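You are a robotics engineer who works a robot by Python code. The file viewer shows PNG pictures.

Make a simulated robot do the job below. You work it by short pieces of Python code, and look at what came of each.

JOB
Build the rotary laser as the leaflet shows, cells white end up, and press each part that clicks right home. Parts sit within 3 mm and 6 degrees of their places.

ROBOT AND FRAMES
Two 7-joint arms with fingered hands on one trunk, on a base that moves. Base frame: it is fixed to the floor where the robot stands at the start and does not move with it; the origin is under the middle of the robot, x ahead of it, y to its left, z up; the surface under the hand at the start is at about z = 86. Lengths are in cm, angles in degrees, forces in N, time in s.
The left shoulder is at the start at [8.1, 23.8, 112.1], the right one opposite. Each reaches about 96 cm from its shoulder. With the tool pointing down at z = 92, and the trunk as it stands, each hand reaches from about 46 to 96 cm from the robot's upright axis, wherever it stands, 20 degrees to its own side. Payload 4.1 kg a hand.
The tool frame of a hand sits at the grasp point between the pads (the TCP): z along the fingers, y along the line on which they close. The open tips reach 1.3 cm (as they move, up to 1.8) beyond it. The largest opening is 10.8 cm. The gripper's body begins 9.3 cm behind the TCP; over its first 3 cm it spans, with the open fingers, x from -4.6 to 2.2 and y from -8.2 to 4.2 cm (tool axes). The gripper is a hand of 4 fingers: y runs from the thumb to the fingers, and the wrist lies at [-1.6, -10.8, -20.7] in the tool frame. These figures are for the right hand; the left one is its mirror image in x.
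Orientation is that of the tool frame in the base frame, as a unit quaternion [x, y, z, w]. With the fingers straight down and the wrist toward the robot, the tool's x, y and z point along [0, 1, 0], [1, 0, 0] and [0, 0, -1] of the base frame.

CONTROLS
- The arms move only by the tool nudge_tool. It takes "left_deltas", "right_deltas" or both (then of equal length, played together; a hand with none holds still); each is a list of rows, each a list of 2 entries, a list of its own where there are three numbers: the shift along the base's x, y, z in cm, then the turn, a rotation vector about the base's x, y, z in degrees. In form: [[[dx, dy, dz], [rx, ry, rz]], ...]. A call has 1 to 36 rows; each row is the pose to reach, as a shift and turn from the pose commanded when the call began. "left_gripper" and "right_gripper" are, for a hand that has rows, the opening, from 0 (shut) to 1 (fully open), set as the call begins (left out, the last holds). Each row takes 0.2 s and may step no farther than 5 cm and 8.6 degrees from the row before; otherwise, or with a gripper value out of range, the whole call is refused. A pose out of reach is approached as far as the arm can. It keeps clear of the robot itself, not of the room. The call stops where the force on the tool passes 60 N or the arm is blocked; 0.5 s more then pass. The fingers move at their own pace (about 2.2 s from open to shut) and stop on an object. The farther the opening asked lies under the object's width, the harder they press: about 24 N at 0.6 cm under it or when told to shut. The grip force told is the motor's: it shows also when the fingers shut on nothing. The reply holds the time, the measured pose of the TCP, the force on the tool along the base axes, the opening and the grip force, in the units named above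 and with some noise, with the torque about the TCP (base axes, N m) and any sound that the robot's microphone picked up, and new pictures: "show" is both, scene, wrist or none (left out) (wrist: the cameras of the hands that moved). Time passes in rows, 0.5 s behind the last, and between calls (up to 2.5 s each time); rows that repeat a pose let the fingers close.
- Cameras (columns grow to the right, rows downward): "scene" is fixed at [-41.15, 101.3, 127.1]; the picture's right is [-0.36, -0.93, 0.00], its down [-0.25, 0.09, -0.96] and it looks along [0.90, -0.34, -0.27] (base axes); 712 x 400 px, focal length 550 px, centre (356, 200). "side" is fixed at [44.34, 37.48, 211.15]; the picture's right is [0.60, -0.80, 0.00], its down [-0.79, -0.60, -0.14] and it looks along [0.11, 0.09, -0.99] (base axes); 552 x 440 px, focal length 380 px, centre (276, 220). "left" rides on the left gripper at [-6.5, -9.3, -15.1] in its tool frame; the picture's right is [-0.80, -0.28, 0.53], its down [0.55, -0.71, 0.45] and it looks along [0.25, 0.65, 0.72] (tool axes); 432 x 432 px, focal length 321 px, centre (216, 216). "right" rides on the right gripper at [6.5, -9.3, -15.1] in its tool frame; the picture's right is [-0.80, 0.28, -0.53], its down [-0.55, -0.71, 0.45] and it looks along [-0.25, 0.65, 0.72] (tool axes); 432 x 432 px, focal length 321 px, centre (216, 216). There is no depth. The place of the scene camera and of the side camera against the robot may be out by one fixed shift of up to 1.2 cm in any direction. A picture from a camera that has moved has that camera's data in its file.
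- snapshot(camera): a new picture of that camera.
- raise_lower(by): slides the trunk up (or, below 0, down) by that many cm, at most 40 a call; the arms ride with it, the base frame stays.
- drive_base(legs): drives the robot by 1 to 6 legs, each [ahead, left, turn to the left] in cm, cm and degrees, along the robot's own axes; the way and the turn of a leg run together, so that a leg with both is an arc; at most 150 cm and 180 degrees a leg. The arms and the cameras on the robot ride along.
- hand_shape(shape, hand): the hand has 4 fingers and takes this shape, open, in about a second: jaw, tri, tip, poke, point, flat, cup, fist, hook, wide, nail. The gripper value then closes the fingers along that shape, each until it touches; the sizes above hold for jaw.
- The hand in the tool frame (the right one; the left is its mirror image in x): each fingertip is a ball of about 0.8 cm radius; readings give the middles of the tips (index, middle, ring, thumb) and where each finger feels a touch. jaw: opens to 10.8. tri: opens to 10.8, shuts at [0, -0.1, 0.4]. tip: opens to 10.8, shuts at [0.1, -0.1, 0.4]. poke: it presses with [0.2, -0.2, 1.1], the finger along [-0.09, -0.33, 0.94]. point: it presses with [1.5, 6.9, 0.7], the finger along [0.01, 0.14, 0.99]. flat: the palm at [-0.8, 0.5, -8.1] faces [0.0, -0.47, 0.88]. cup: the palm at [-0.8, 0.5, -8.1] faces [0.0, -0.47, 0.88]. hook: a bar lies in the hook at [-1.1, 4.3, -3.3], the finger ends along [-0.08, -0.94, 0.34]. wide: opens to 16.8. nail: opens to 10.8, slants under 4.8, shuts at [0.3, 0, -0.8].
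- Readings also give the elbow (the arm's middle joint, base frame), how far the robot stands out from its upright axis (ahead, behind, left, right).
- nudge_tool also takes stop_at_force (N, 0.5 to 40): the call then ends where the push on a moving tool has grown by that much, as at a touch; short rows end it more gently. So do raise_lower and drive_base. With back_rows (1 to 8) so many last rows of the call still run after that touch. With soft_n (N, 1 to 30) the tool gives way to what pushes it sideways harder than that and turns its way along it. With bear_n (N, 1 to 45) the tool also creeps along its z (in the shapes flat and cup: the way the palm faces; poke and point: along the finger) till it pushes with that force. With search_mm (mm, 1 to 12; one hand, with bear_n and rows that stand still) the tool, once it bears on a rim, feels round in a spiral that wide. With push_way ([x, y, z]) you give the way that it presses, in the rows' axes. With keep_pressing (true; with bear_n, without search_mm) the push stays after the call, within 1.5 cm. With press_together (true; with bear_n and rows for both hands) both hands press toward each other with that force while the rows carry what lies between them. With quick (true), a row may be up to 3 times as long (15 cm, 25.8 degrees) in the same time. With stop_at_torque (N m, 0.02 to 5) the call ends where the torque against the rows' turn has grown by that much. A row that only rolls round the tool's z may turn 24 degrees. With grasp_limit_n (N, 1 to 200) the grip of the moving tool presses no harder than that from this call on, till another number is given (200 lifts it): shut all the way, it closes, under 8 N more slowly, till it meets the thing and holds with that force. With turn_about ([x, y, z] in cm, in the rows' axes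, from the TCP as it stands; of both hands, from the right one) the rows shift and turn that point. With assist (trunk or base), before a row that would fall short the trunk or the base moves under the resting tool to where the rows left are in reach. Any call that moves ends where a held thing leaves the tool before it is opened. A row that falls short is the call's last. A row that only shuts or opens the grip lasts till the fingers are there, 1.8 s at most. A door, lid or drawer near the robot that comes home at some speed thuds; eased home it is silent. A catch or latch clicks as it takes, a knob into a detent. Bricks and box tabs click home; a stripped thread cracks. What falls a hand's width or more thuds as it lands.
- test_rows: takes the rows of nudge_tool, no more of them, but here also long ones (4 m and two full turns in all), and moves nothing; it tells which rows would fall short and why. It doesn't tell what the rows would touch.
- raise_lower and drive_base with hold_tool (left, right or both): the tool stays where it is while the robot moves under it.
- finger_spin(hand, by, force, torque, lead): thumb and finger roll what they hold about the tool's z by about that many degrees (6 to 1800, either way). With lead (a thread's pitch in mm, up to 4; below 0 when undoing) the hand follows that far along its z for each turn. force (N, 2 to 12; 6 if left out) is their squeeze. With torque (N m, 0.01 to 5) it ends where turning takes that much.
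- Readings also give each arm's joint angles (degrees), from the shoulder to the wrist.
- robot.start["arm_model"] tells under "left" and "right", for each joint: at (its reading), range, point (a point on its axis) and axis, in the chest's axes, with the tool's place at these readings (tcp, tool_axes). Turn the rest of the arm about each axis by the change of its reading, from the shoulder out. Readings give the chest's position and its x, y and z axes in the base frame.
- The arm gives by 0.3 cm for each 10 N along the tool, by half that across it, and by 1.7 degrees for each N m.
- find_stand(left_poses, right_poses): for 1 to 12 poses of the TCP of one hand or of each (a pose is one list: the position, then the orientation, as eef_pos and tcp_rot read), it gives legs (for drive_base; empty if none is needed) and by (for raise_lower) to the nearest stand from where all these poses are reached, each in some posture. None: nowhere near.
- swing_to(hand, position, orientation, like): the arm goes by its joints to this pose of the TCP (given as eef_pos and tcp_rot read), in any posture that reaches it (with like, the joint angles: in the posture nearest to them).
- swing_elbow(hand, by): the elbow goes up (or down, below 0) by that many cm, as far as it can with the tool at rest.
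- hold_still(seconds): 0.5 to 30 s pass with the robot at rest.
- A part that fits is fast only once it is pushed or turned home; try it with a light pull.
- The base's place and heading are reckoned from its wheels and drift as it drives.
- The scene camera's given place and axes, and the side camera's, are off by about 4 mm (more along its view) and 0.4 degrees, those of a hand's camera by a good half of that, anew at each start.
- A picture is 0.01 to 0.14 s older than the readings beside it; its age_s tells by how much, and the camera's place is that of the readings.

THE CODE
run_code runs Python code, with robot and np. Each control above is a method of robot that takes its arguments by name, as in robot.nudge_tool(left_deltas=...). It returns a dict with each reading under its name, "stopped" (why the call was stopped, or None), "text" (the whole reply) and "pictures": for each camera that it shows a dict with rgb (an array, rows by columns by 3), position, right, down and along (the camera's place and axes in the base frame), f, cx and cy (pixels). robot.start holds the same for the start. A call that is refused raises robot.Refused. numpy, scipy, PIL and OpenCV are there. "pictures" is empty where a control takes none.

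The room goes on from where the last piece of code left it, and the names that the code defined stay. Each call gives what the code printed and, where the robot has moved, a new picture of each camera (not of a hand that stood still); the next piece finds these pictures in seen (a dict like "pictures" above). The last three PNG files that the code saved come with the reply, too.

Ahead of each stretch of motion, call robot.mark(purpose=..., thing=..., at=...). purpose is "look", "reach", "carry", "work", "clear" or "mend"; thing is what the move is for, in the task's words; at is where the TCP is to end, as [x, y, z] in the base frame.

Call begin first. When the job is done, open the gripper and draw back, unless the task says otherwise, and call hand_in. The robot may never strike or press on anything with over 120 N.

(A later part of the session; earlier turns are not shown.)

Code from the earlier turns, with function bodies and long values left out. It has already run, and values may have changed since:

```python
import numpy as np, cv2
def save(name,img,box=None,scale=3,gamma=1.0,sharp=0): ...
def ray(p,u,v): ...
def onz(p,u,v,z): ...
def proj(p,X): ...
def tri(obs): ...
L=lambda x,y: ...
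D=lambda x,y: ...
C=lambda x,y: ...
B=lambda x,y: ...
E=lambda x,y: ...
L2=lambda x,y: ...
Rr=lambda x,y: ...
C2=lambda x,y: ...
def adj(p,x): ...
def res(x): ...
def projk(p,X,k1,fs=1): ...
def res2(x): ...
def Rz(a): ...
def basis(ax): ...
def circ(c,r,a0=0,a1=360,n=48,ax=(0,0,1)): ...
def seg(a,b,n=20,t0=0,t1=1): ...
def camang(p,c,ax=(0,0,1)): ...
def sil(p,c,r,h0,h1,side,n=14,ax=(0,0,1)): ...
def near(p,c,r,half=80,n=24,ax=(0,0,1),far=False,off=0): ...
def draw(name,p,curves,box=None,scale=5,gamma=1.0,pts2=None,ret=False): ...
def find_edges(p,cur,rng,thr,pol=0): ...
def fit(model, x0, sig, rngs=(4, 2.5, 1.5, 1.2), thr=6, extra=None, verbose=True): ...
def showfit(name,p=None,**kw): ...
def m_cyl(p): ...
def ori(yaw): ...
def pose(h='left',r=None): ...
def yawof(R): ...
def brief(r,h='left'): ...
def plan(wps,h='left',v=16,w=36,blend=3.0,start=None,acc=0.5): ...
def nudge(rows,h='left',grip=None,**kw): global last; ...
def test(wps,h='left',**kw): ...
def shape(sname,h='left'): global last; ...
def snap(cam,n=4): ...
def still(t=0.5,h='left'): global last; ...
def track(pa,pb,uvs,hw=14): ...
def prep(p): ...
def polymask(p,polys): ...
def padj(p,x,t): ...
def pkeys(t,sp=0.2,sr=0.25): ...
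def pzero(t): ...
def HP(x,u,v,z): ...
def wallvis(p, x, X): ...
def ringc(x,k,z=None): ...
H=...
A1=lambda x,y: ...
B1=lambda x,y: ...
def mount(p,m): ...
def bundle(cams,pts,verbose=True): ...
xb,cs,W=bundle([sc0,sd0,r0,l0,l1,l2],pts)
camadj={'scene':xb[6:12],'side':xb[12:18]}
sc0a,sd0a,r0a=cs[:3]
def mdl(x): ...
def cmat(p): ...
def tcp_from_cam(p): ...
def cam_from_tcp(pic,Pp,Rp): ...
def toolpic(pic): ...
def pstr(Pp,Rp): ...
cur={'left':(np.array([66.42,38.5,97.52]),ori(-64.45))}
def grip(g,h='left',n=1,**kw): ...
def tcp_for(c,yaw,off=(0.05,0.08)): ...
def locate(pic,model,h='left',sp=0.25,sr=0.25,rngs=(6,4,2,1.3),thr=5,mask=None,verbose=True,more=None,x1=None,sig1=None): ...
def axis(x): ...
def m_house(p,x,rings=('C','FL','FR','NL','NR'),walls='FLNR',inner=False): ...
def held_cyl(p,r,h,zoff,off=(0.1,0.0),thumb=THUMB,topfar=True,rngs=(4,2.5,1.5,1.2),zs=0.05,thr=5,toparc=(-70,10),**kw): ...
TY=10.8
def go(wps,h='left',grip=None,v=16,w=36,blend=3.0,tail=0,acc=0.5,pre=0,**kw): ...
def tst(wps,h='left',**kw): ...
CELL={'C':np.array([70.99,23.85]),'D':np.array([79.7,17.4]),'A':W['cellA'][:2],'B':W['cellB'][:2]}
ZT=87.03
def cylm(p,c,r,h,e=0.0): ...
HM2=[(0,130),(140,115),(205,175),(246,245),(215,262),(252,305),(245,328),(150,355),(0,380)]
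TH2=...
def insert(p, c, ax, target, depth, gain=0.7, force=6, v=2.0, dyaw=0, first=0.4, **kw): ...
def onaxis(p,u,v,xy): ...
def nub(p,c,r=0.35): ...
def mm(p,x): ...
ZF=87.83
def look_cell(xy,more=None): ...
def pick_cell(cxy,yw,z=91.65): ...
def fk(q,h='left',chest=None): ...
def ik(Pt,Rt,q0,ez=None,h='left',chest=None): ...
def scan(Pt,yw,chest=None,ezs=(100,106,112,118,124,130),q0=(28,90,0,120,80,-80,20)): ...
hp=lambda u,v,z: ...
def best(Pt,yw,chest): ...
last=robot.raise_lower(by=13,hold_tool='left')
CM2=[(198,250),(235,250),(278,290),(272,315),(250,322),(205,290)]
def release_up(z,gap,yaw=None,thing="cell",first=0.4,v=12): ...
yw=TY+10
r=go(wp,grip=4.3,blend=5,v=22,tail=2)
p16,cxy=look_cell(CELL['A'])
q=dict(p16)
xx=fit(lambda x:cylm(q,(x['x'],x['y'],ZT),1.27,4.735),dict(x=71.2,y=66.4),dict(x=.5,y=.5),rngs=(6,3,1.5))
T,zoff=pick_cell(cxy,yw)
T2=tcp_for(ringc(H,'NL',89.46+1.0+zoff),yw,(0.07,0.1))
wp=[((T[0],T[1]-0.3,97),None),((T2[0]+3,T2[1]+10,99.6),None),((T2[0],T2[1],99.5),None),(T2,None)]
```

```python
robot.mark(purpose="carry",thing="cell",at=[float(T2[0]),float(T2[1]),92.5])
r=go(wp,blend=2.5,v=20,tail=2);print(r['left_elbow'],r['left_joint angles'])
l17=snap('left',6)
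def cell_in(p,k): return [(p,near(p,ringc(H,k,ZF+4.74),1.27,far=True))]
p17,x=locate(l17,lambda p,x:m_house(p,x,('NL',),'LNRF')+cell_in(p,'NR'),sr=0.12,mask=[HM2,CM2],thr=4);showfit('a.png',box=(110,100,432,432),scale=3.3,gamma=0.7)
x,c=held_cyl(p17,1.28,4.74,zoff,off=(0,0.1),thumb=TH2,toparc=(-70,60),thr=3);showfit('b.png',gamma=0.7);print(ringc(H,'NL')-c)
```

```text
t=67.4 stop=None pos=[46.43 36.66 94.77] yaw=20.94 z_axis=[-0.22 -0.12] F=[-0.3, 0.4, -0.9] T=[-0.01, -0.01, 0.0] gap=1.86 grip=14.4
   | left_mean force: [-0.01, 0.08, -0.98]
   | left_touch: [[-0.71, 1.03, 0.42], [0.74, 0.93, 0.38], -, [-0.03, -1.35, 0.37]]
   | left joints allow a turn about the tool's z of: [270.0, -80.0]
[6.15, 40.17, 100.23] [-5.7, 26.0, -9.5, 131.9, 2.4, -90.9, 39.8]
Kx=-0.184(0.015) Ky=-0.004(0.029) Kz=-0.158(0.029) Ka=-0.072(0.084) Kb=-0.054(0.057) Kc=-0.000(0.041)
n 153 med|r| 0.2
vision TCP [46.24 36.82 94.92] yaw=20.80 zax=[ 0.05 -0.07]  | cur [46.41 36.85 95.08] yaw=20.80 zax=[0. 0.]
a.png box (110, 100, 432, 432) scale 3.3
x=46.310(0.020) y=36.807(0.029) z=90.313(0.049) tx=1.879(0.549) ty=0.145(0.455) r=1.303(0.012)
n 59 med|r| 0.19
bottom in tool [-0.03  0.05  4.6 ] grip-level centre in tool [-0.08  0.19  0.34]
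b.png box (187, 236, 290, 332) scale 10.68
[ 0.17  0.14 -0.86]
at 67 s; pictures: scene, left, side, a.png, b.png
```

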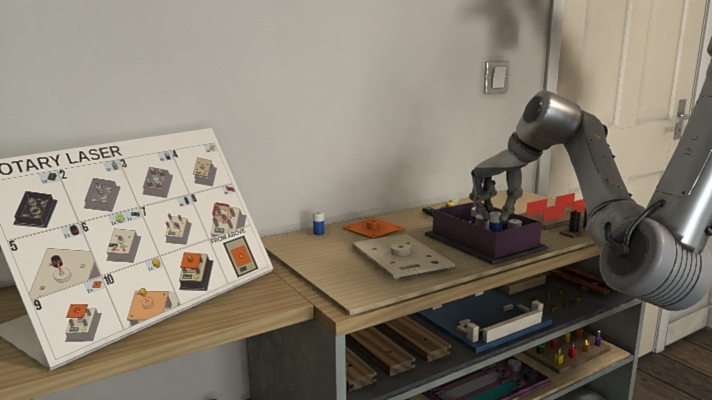

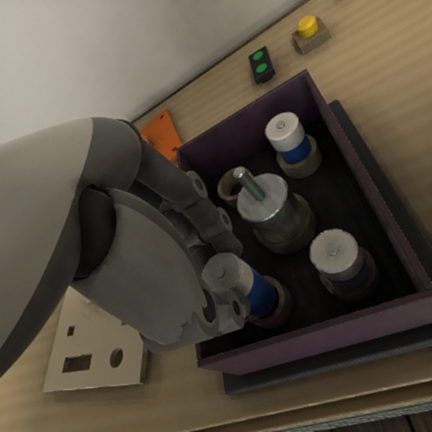

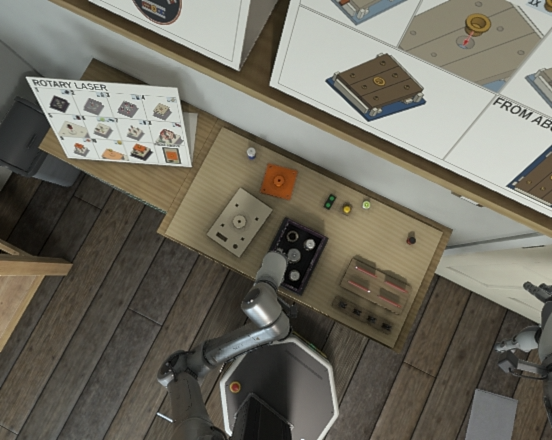

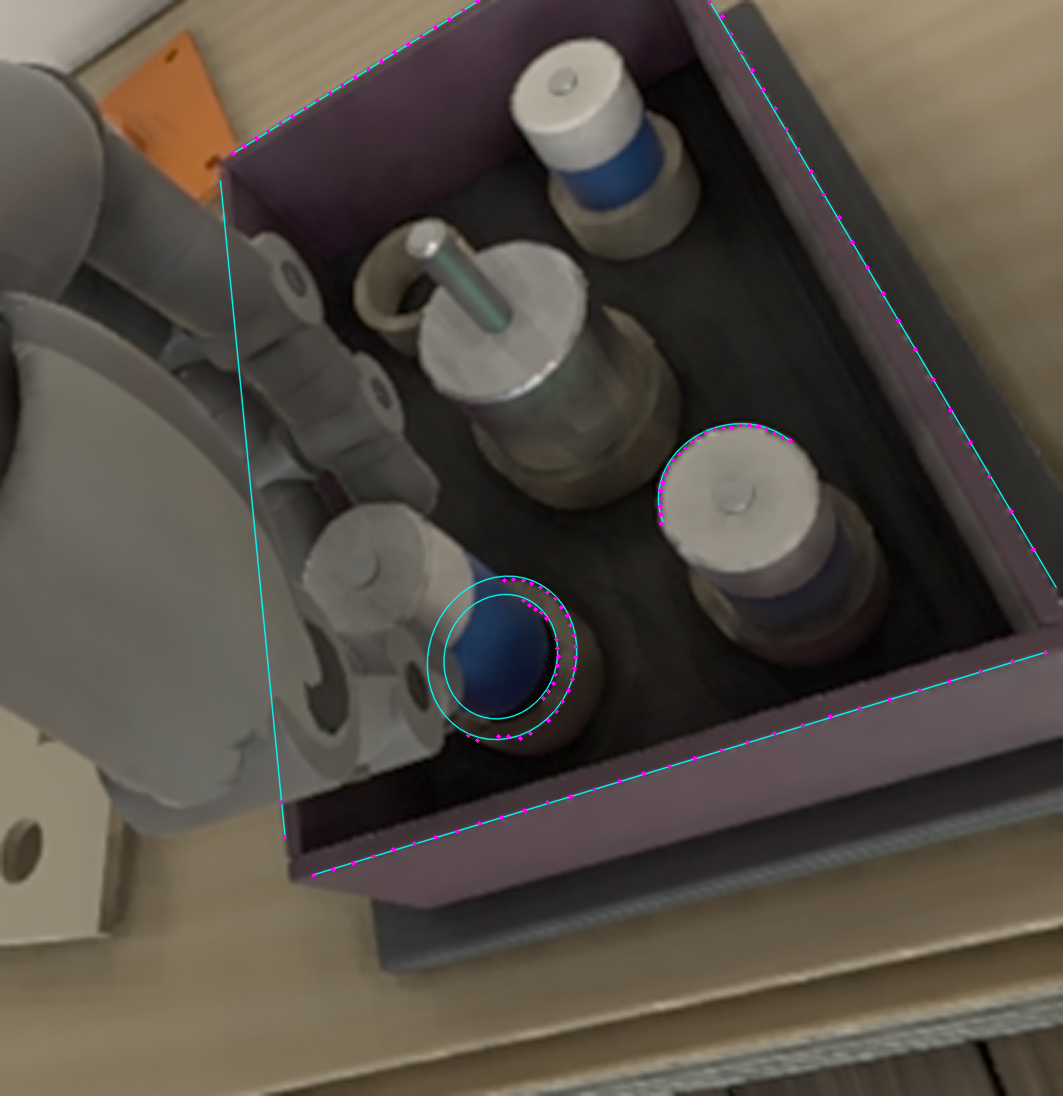

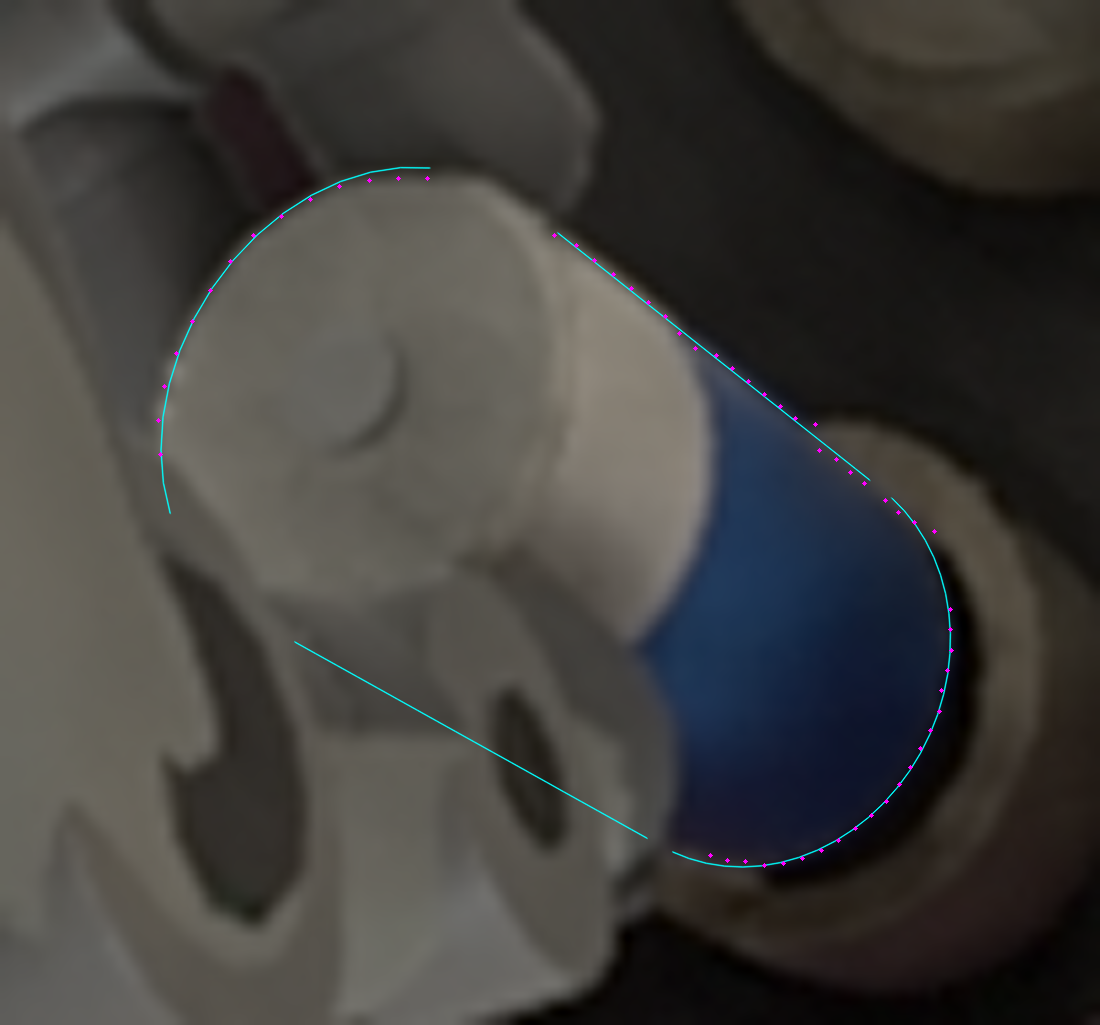

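```python
r=insert(p17,c,axis(x),ringc(H,'NL'),2.9,gain=0.4,force=5)
l18=snap('left',4)
p18,_=locate(l18,lambda p,x:m_house(p,x,(),'LNRF')+cell_in(p,'NR')+cell_in(p,'FR'),sr=0.12,mask=[HM2,CM2],thr=4)
uv,xx=nub(p18,(*ringc(H,'NL')[:2],92.75));print(uv,onaxis(p18,*uv,ringc(H,'NL')))
```

```text
t=70.2 stop=stopped in row 9 (left hand): the force on the tool changed by as much as was asked; the commanded pose now lies on the row's line, as far along as the tool got pos=[46.66 37.01 92.24] yaw=21.03 z_axis=[ 0.51 -0.07] F=[-0.8, 1.0, 0.8] T=[0.0, 0.01, -0.01] gap=1.81 grip=14.6
   | left_touch: [[-0.7, 1.0, 0.33], [0.69, 0.91, 0.4], -, [-0.04, -1.5, 0.37]]
   | left joints allow a turn about the tool's z of: [270.0, -80.0]
   | stopped in row 9 (left hand): the force on the tool changed by as much as was asked; the commanded pose now lies on the row's line, as far along as the tool got
Kx=-0.264(0.013) Ky=-0.004(0.024) Kz=0.154(0.034) Ka=0.113(0.080) Kb=0.090(0.078) Kc=-0.220(0.039)
n 136 med|r| 0.2
vision TCP [46.41 37.01 92.4 ] yaw=20.81 zax=[0.42 0.04]  | cur [46.66 37.01 92.24] yaw=21.03 zax=[ 0.51 -0.07]
[219.58 272.95] (np.float64(92.78569639509352), np.float64(0.032597001132510836))
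at 70 s; pictures: scene, left, side
```

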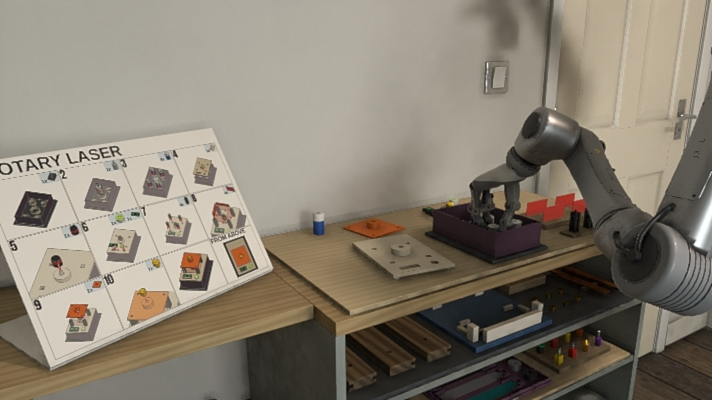

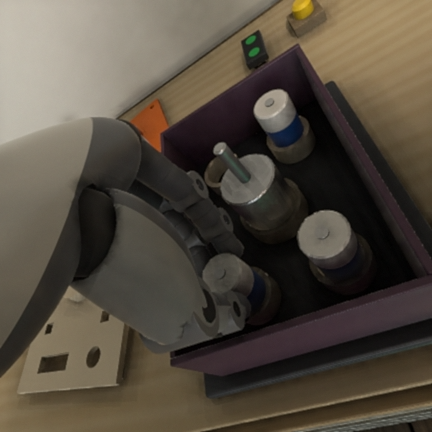

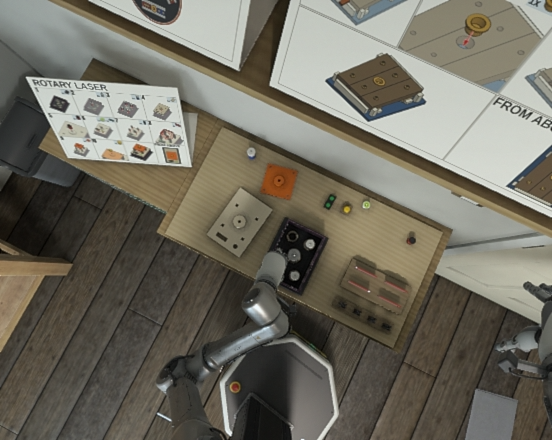

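```python
cur['left']=(tcp_from_cam(p18)[0],cur['left'][1])
release_up(97.0,2.75,yaw=TY+8)
U=lambda X:(Rz(-TY)@np.asarray(X))
print('table far edge',U(onz(p16,430,58,86.3)),U(onz(p16,212,179,86.3)),'board',U(onz(p16,430,70,ZT)),'B',U([*CELL['B'],0]))
for yw in(TY,TY-10,TY-20):
    T=tcp_for((*CELL['B'],91.65),yw,(0.03,0.15))
    wp=[((51,45,98),TY+3),((T[0]-3,T[1]-4,97.5),yw),((T[0],T[1],94.6),yw)]
    tst(wp+[(T,None)])
```

```text
t=72.2 stop=None pos=[46.68 36.84 96.67] yaw=18.71 z_axis=[0.16 0.03] F=[-0.3, -0.3, -0.4] T=[-0.02, 0.0, -0.02] gap=2.75 grip=0.1
   | left joints allow a turn about the tool's z of: [260.0, -70.0]
table far edge [89.6 40.6 86.3] [89.52 62.83 86.3 ] board [87.62 41.55 87.03] B [82.55 51.85  0.  ]
13 every row is in reach
13 every row is in reach
13 left hand would fall short: row 12, 13 (row 12: the arm is stretched; short by 0.6 cm and 0.0 degrees; the last pose is in reach with the trunk moved by -5.0 cm; with assist the robot looks for a place from which the rows are in reach)
at 72 s; pictures: scene, left, side
```

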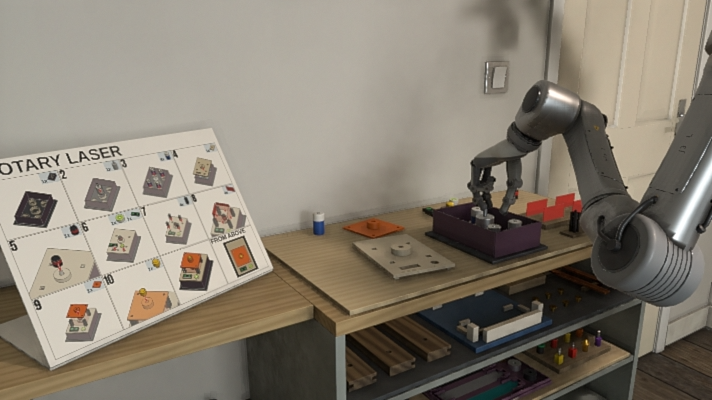

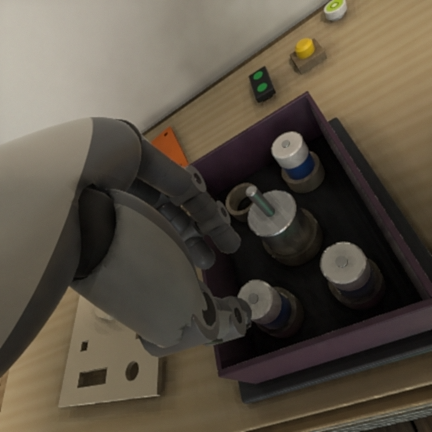

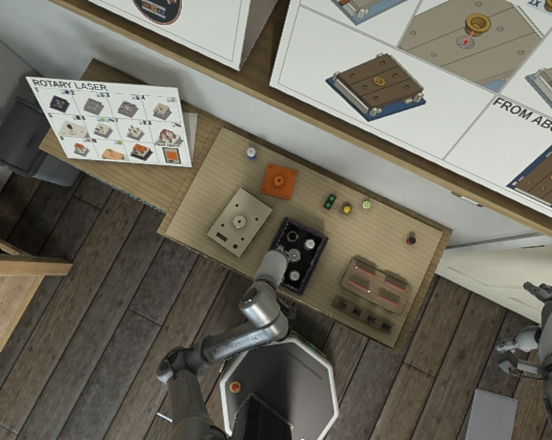

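```python
yw=TY-5;T=tcp_for((*CELL['B'],91.65),yw,(0.03,0.15))
wp=[((50,45,98.2),TY+3),((T[0]-3,T[1]-4,97.5),yw),((T[0],T[1],94.6),yw)]
robot.mark(purpose="reach",thing="cell",at=list(map(float,T)))
r=go(wp,grip=4.0,blend=5,v=22,tail=2);print(r['left_elbow'],r['left_joint angles'])
p19,cxy=look_cell(CELL['B'])
```

```text
t=75.8 stop=None pos=[71.35 66.29 94.27] yaw=5.75 z_axis=[0.24 0.09] F=[0.0, -0.8, 0.0] T=[0.0, 0.01, 0.0] gap=3.92 grip=0.1
   | left_mean force: [0.3, 0.19, 0.02]
   | left joints allow a turn about the tool's z of: [10.0, -80.0]
[30.44, 48.87, 116.91] [36.0, 46.4, -2.5, 49.4, 49.1, -56.7, -12.9]
Kx=0.026(0.112) Ky=-0.001(0.112) Kz=-0.137(0.040) Ka=-0.039(0.094) Kb=-0.013(0.096) Kc=-0.002(0.100) Cx=71.213(0.118) Cy=66.408(0.118)
n 64 med|r| 0.13
vision TCP [71.26 66.34 94.46] yaw=5.80 zax=[ 0.01 -0.04]  | cur [71.23 66.35 94.6 ] yaw=5.80 zax=[0. 0.]
a.png box (211, 256, 305, 342) scale 11.702
at 76 s; pictures: scene, left, side, a.png
```

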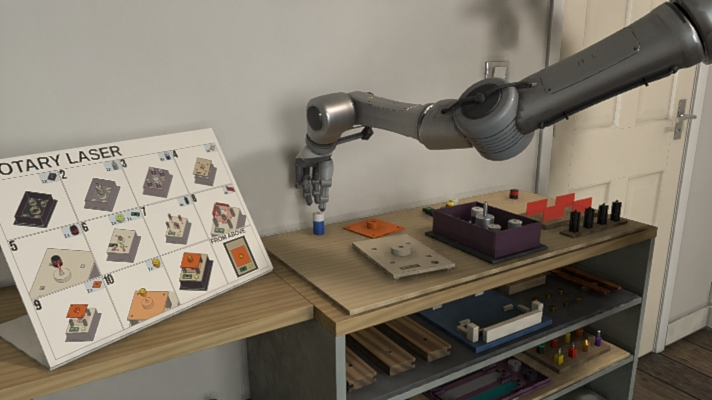

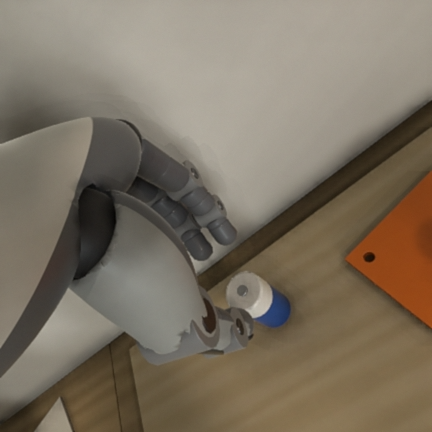

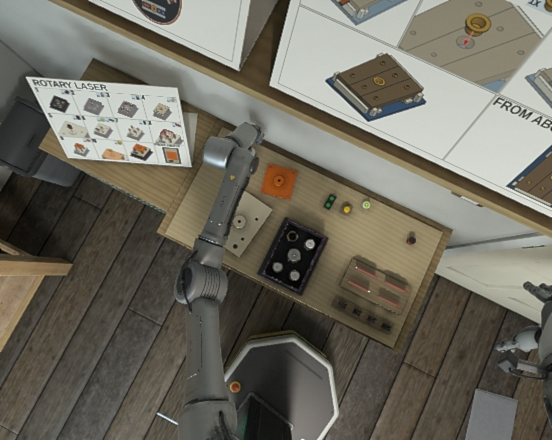

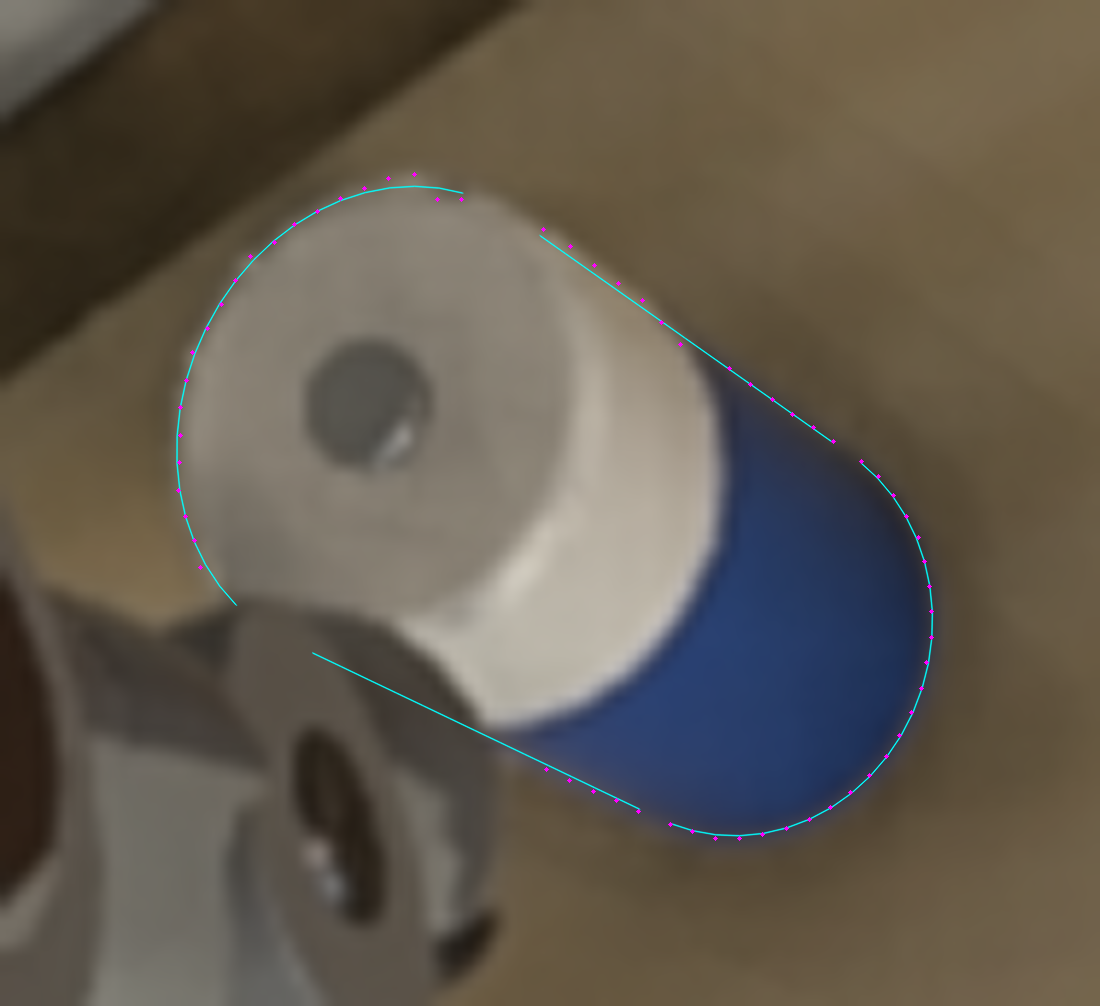

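```python
T,zoff=pick_cell(cxy,yw,91.7)
yw=TY-57
T2=tcp_for(ringc(H,'FL',89.46+1.0+zoff),yw,(0.03,0.1))
wp=[((T[0]-0.8,T[1]-0.8,97),None),((T2[0]+3,T2[1]+7,99.8),yw+10),((T2[0],T2[1],99.5),yw),(T2,None)]
tst(wp+[(T2-[0,0,3],None)],blend=2.5)
```

```text
t=77.3 stop=None pos=[71.2  66.25 91.67] yaw=5.75 z_axis=[0.24 0.09] F=[0.4, 0.8, -0.4] T=[0.01, 0.01, 0.0] gap=3.92 grip=0.1
   | left joints allow a turn about the tool's z of: [10.0, -80.0]
t=78.6 stop=None pos=[71.23 66.27 91.65] yaw=5.75 z_axis=[0.24 0.09] F=[-0.1, -0.3, -0.2] T=[-0.02, 0.01, 0.02] gap=1.85 grip=9.8
   | left_mean force: [0.08, 0.28, 0.17]
   | left_touch: [[-0.67, 1.15, 0.38], [0.61, 1.23, 0.37], -, [-0.05, -1.28, 0.34]]
   | left joints allow a turn about the tool's z of: [10.0, -80.0]
[[-0.94, 1.54, 0.35], [0.85, 1.62, 0.33], [2.71, -0.65, -6.19], [0.08, -1.9, 0.3]] [('left_touch', [[-0.67, 1.15, 0.38], [0.61, 1.23, 0.37], None, [-0.05, -1.28, 0.34]])]
13 every row is in reach
at 79 s; pictures: scene, left, side
```

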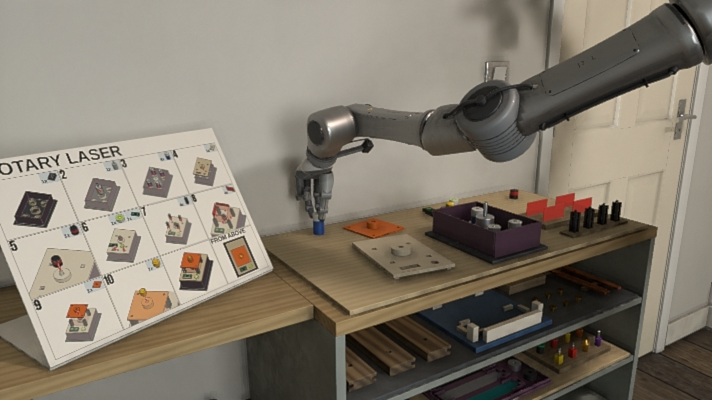

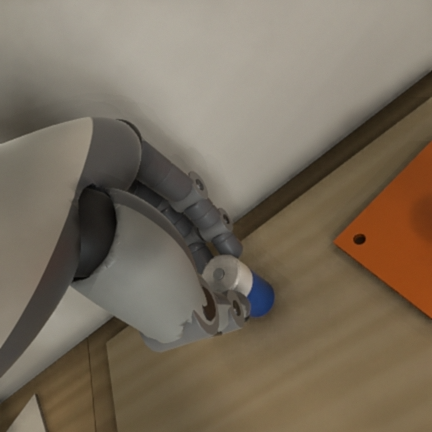

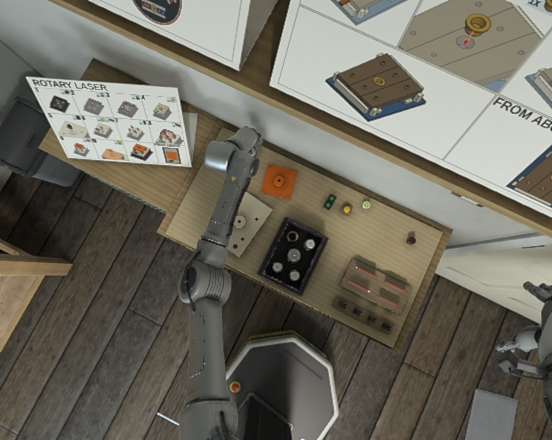

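```python
robot.mark(purpose="carry",thing="cell",at=[float(T2[0]),float(T2[1]),92.5])
r=go(wp,blend=2.5,v=19,tail=2);print(r['left_elbow'],r['left_joint angles'])
l20=snap('left',6)
p20,x=locate(l20,lambda p,x:m_house(p,x,('FL',),'LNRF')+cell_in(p,'NR')+cell_in(p,'FR'),sr=0.12,mask=[HM2,CM2],thr=4);showfit('a.png',box=(110,100,432,432),scale=3.3,gamma=0.7)
x,c=held_cyl(p20,1.28,4.74,zoff,off=(0,0.1),thumb=TH2,toparc=(-70,60),thr=3);showfit('b.png',gamma=0.7);print(ringc(H,'FL')-c)
```

```text
t=80.3 stop=stopped in row 7 (left hand): the held thing left the tool; the commanded pose is now the measured one pos=[66.84 58.45 97.88] yaw=-8.76 z_axis=[0.2  0.47] F=[-0.5, 0.5, -0.3] T=[-0.01, -0.01, 0.0] gap=0.42 grip=0.1
   | left joints allow a turn about the tool's z of: [50.0, -140.0]
   | stopped in row 7 (left hand): the held thing left the tool; the commanded pose is now the measured one
[23.52, 51.02, 113.17] [23.0, 48.2, 1.1, 78.9, 53.2, -68.5, -11.7]
Kx=0.000(0.250) Ky=0.000(0.250) Kz=0.000(0.250) Ka=0.000(0.120) Kb=0.000(0.120) Kc=0.000(0.120)
numpy/_core/fromnumeric.py:3860: RuntimeWarning: Mean of empty slice.
  return _methods._mean(a, axis=axis, dtype=dtype,
numpy/_core/_methods.py:144: RuntimeWarning: invalid value encountered in scalar divide
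  ret = ret.dtype.type(ret / rcount)
n 0 med|r| nan
vision TCP [66.84 58.45 97.88] yaw=-8.76 zax=[0.2  0.47]  | cur [66.84 58.45 97.88] yaw=-8.76 zax=[0.2  0.47]
a.png box (110, 100, 432, 432) scale 3.3
x=67.158(0.041) y=58.231(0.038) z=93.211(0.049) tx=-2.333(0.798) ty=4.703(0.661) r=1.278(0.016)
n 17 med|r| 0.38
bottom in tool [-0.21  0.34  4.67] grip-level centre in tool [0.15 0.12 0.37]
b.png box (185, 240, 291, 327) scale 10.377
[ -9.9  -19.23  -3.75]
at 80 s; pictures: scene, left, side, a.png, b.png
```

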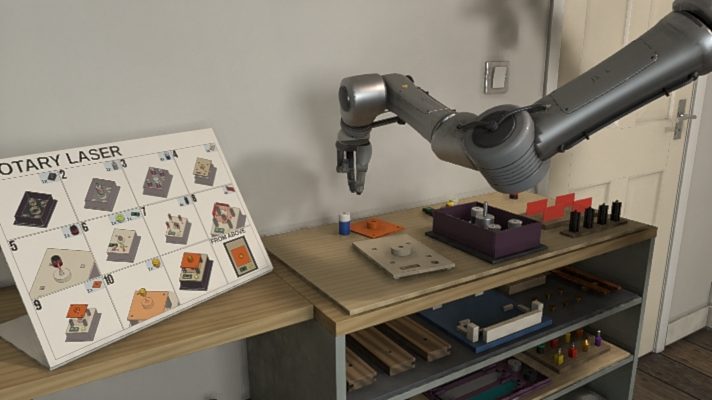

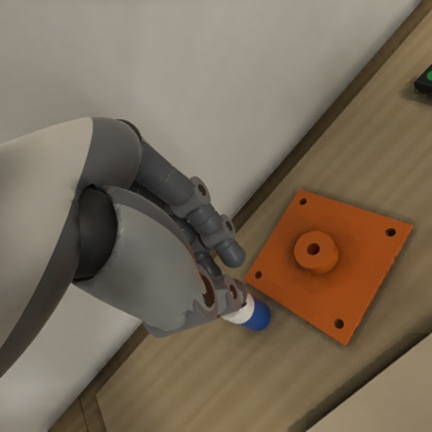

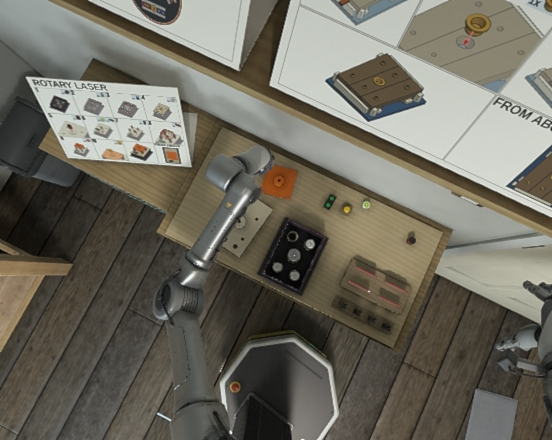

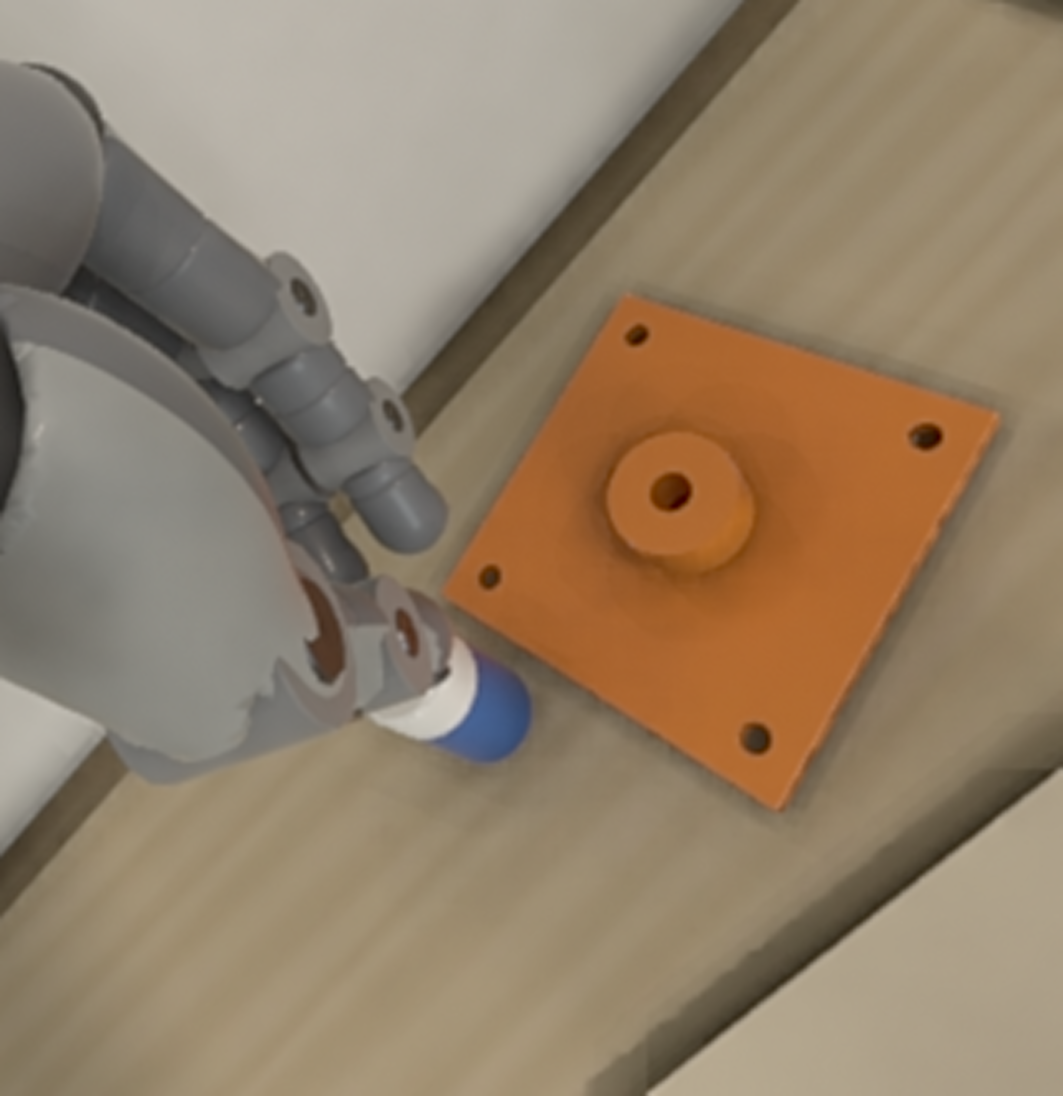

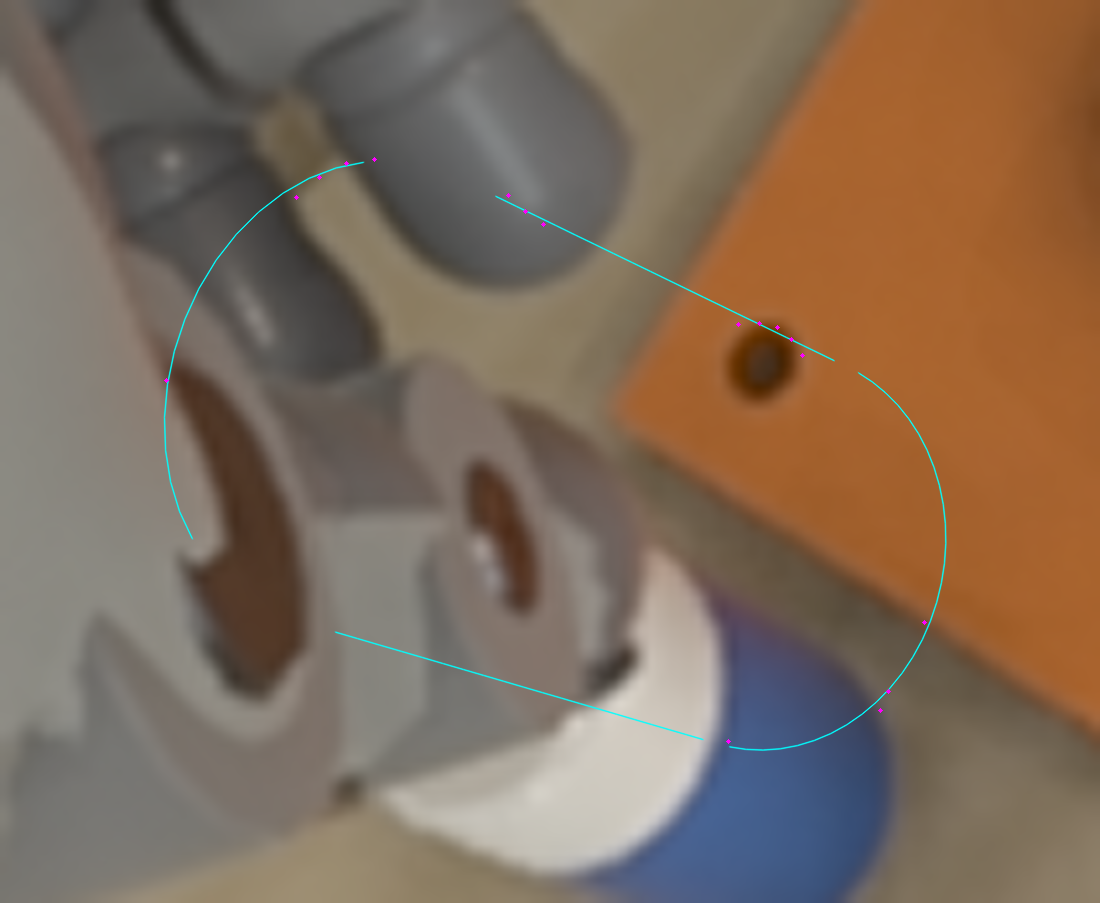

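```python
still(1.0)
l21=snap('left',5);sc2=snap('scene',4)
cur['left']=(pose()[0]+[-0.1,0.05,0.15],pose()[1])
p21=cam_from_tcp(l21,*cur['left'])
print([onz(p21,u,v,87.5) for u,v in((303,201.5),(390.5,232),(339,323.5),(258.5,275))]);print([W['roof%d'%i] for i in(1,2,3,4)])
polymask(p21,[[(0,130),(140,115),(205,175),(246,255),(250,300),(240,312),(215,320),(150,345),(0,380)]])
g=onz(p21,258,318,ZT);print(g)
xx=fit(lambda x:cylm(p21,(x['x'],x['y'],ZT),1.27,4.735)[1:],dict(x=g[0],y=g[1]),dict(x=1,y=1),rngs=(8,5,3,1.5));showfit('a.png')
s2a=adj(sc2,camadj['scene']);draw('b.png',s2a,[m[1] for m in cylm(s2a,(xx['x'],xx['y'],ZT),1.27,4.735)],(320,195,420,255),10)
```

```text
t=81.3 stop=None pos=[66.77 58.47 98.06] yaw=-8.76 z_axis=[0.27 0.39] F=[0.2, 1.0, -0.1] T=[0.02, -0.03, -0.03] gap=0.0 grip=13.7
   | left_mean force: [-0.16, -0.07, 0.13]
[array([74.71, 51.42, 87.5 ]), array([67.26, 48.38, 87.5 ]), array([64.23, 55.82, 87.5 ]), array([71.66, 58.87, 87.5 ])]
[array([74.68, 51.4 , 87.54]), array([67.26, 48.42, 87.54]), array([64.24, 55.82, 87.55]), array([71.6 , 58.8 , 87.55])]
[68.69 61.11 87.03]
x=68.855(0.010) y=61.045(0.009)
n 44 med|r| 0.15
a.png box (211, 273, 286, 346) scale 12
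b.png box (320, 195, 420, 255) scale 10
at 81 s; pictures: scene, left, side, a.png, b.png
```

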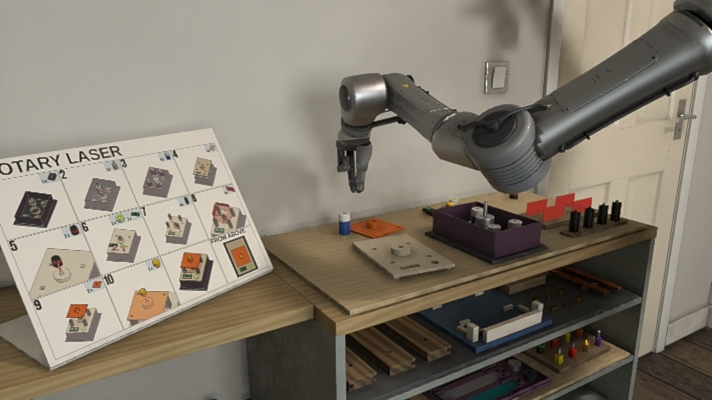

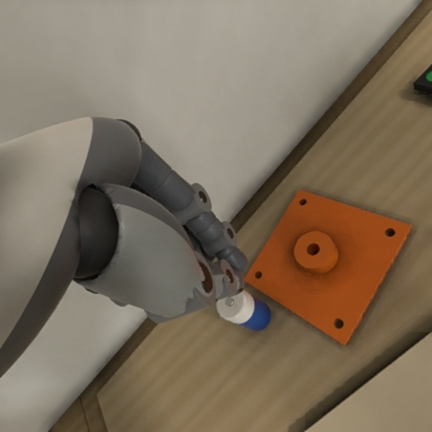

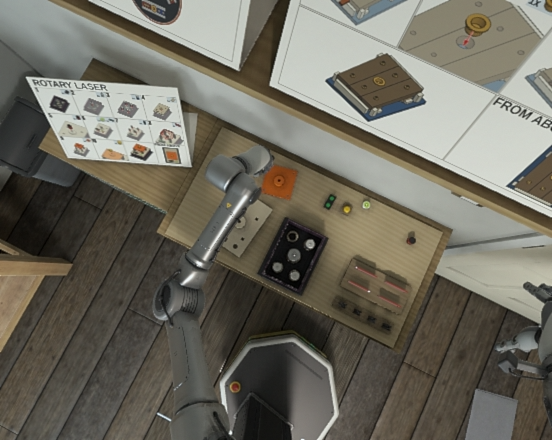

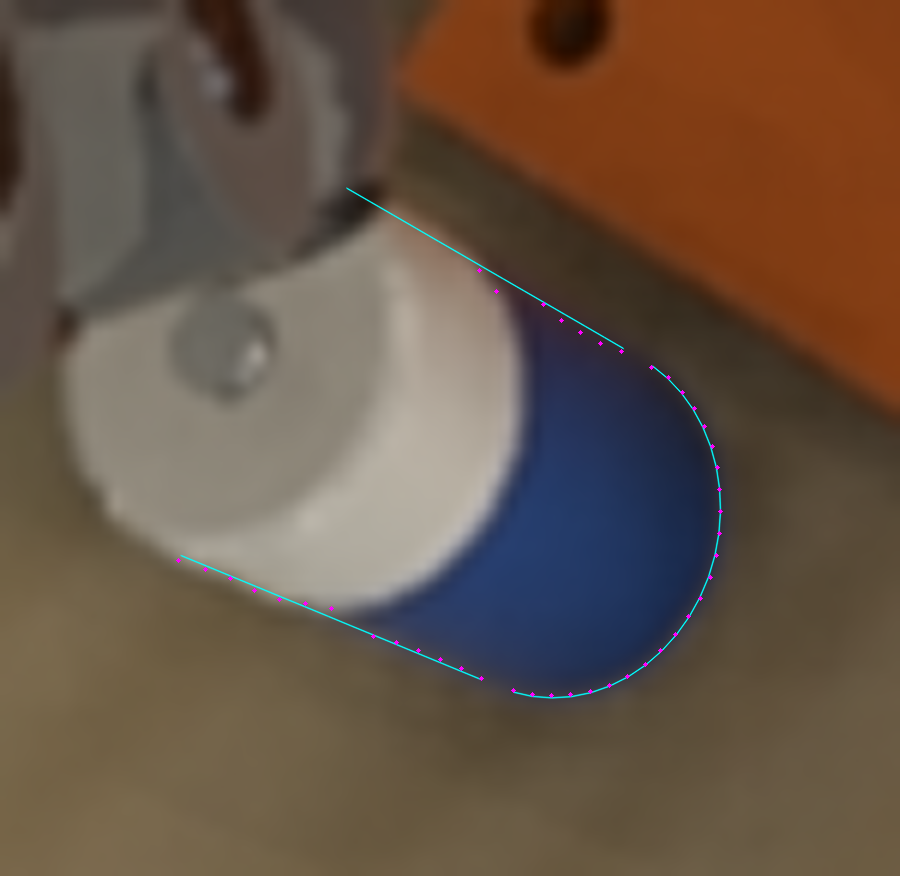

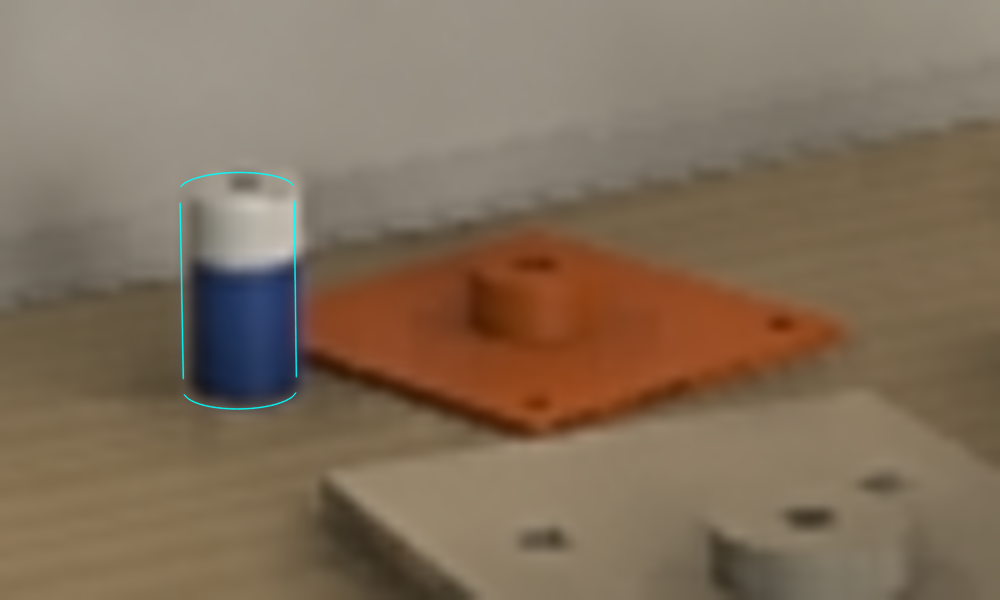

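```python
yw=-8.8;cxy=np.array([xx['x'],xx['y']]);T=tcp_for((*cxy,91.25),yw,(0.02,0.15));zoff=91.25-ZT
robot.mark(purpose="mend",thing="cell",at=list(map(float,T)))
go([((T[0],T[1],95.5),yw),(T,None)],grip=4.2,v=6,blend=1.5)
r=grip(0,n=4,grasp_limit_n=16)
l22=snap('left',4)
p22=cam_from_tcp(l22,*cur['left'])
x,c=held_cyl(p22,1.28,4.74,zoff,off=(0,0.1),thumb=TH2,toparc=(-70,60),thr=3,zs=0.15);showfit('b.png',gamma=0.7)
```

```text
t=83.7 stop=None pos=[68.85 61.09 90.95] yaw=-8.76 z_axis=[0.17 0.15] F=[0.2, 0.3, 0.5] T=[0.02, -0.02, -0.01] gap=3.89 grip=0.1
   | left joints allow a turn about the tool's z of: [20.0, -110.0]
t=85.6 stop=None pos=[68.84 61.09 90.94] yaw=-8.76 z_axis=[0.17 0.15] F=[-0.3, 0.0, -0.1] T=[0.02, 0.0, -0.01] gap=1.6 grip=12.2
   | left_mean force: [-0.02, 0.12, 0.17]
   | left_touch: [[-0.75, 1.04, 0.53], [0.48, 1.11, 0.36], -, [0.04, -1.38, 0.28]]
   | left joints allow a turn about the tool's z of: [20.0, -110.0]
[[-1.18, 1.44, 0.46], [0.96, 1.42, 0.42], [2.67, -0.78, -6.65], [0.08, -1.85, 0.25]] [('left_touch', [[-0.75, 1.04, 0.53], [0.48, 1.11, 0.36], None, [0.04, -1.38, 0.28]])]
x=68.787(0.064) y=60.951(0.031) z=87.082(0.130) tx=-0.163(0.759) ty=-1.278(0.267) r=1.285(0.013)
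n 57 med|r| 0.12
bottom in tool [-0.08  0.1   4.17] grip-level centre in tool [-0.17  0.1   0.3 ]
b.png box (184, 234, 288, 329) scale 10.577
at 86 s; pictures: scene, left, side, b.png
```

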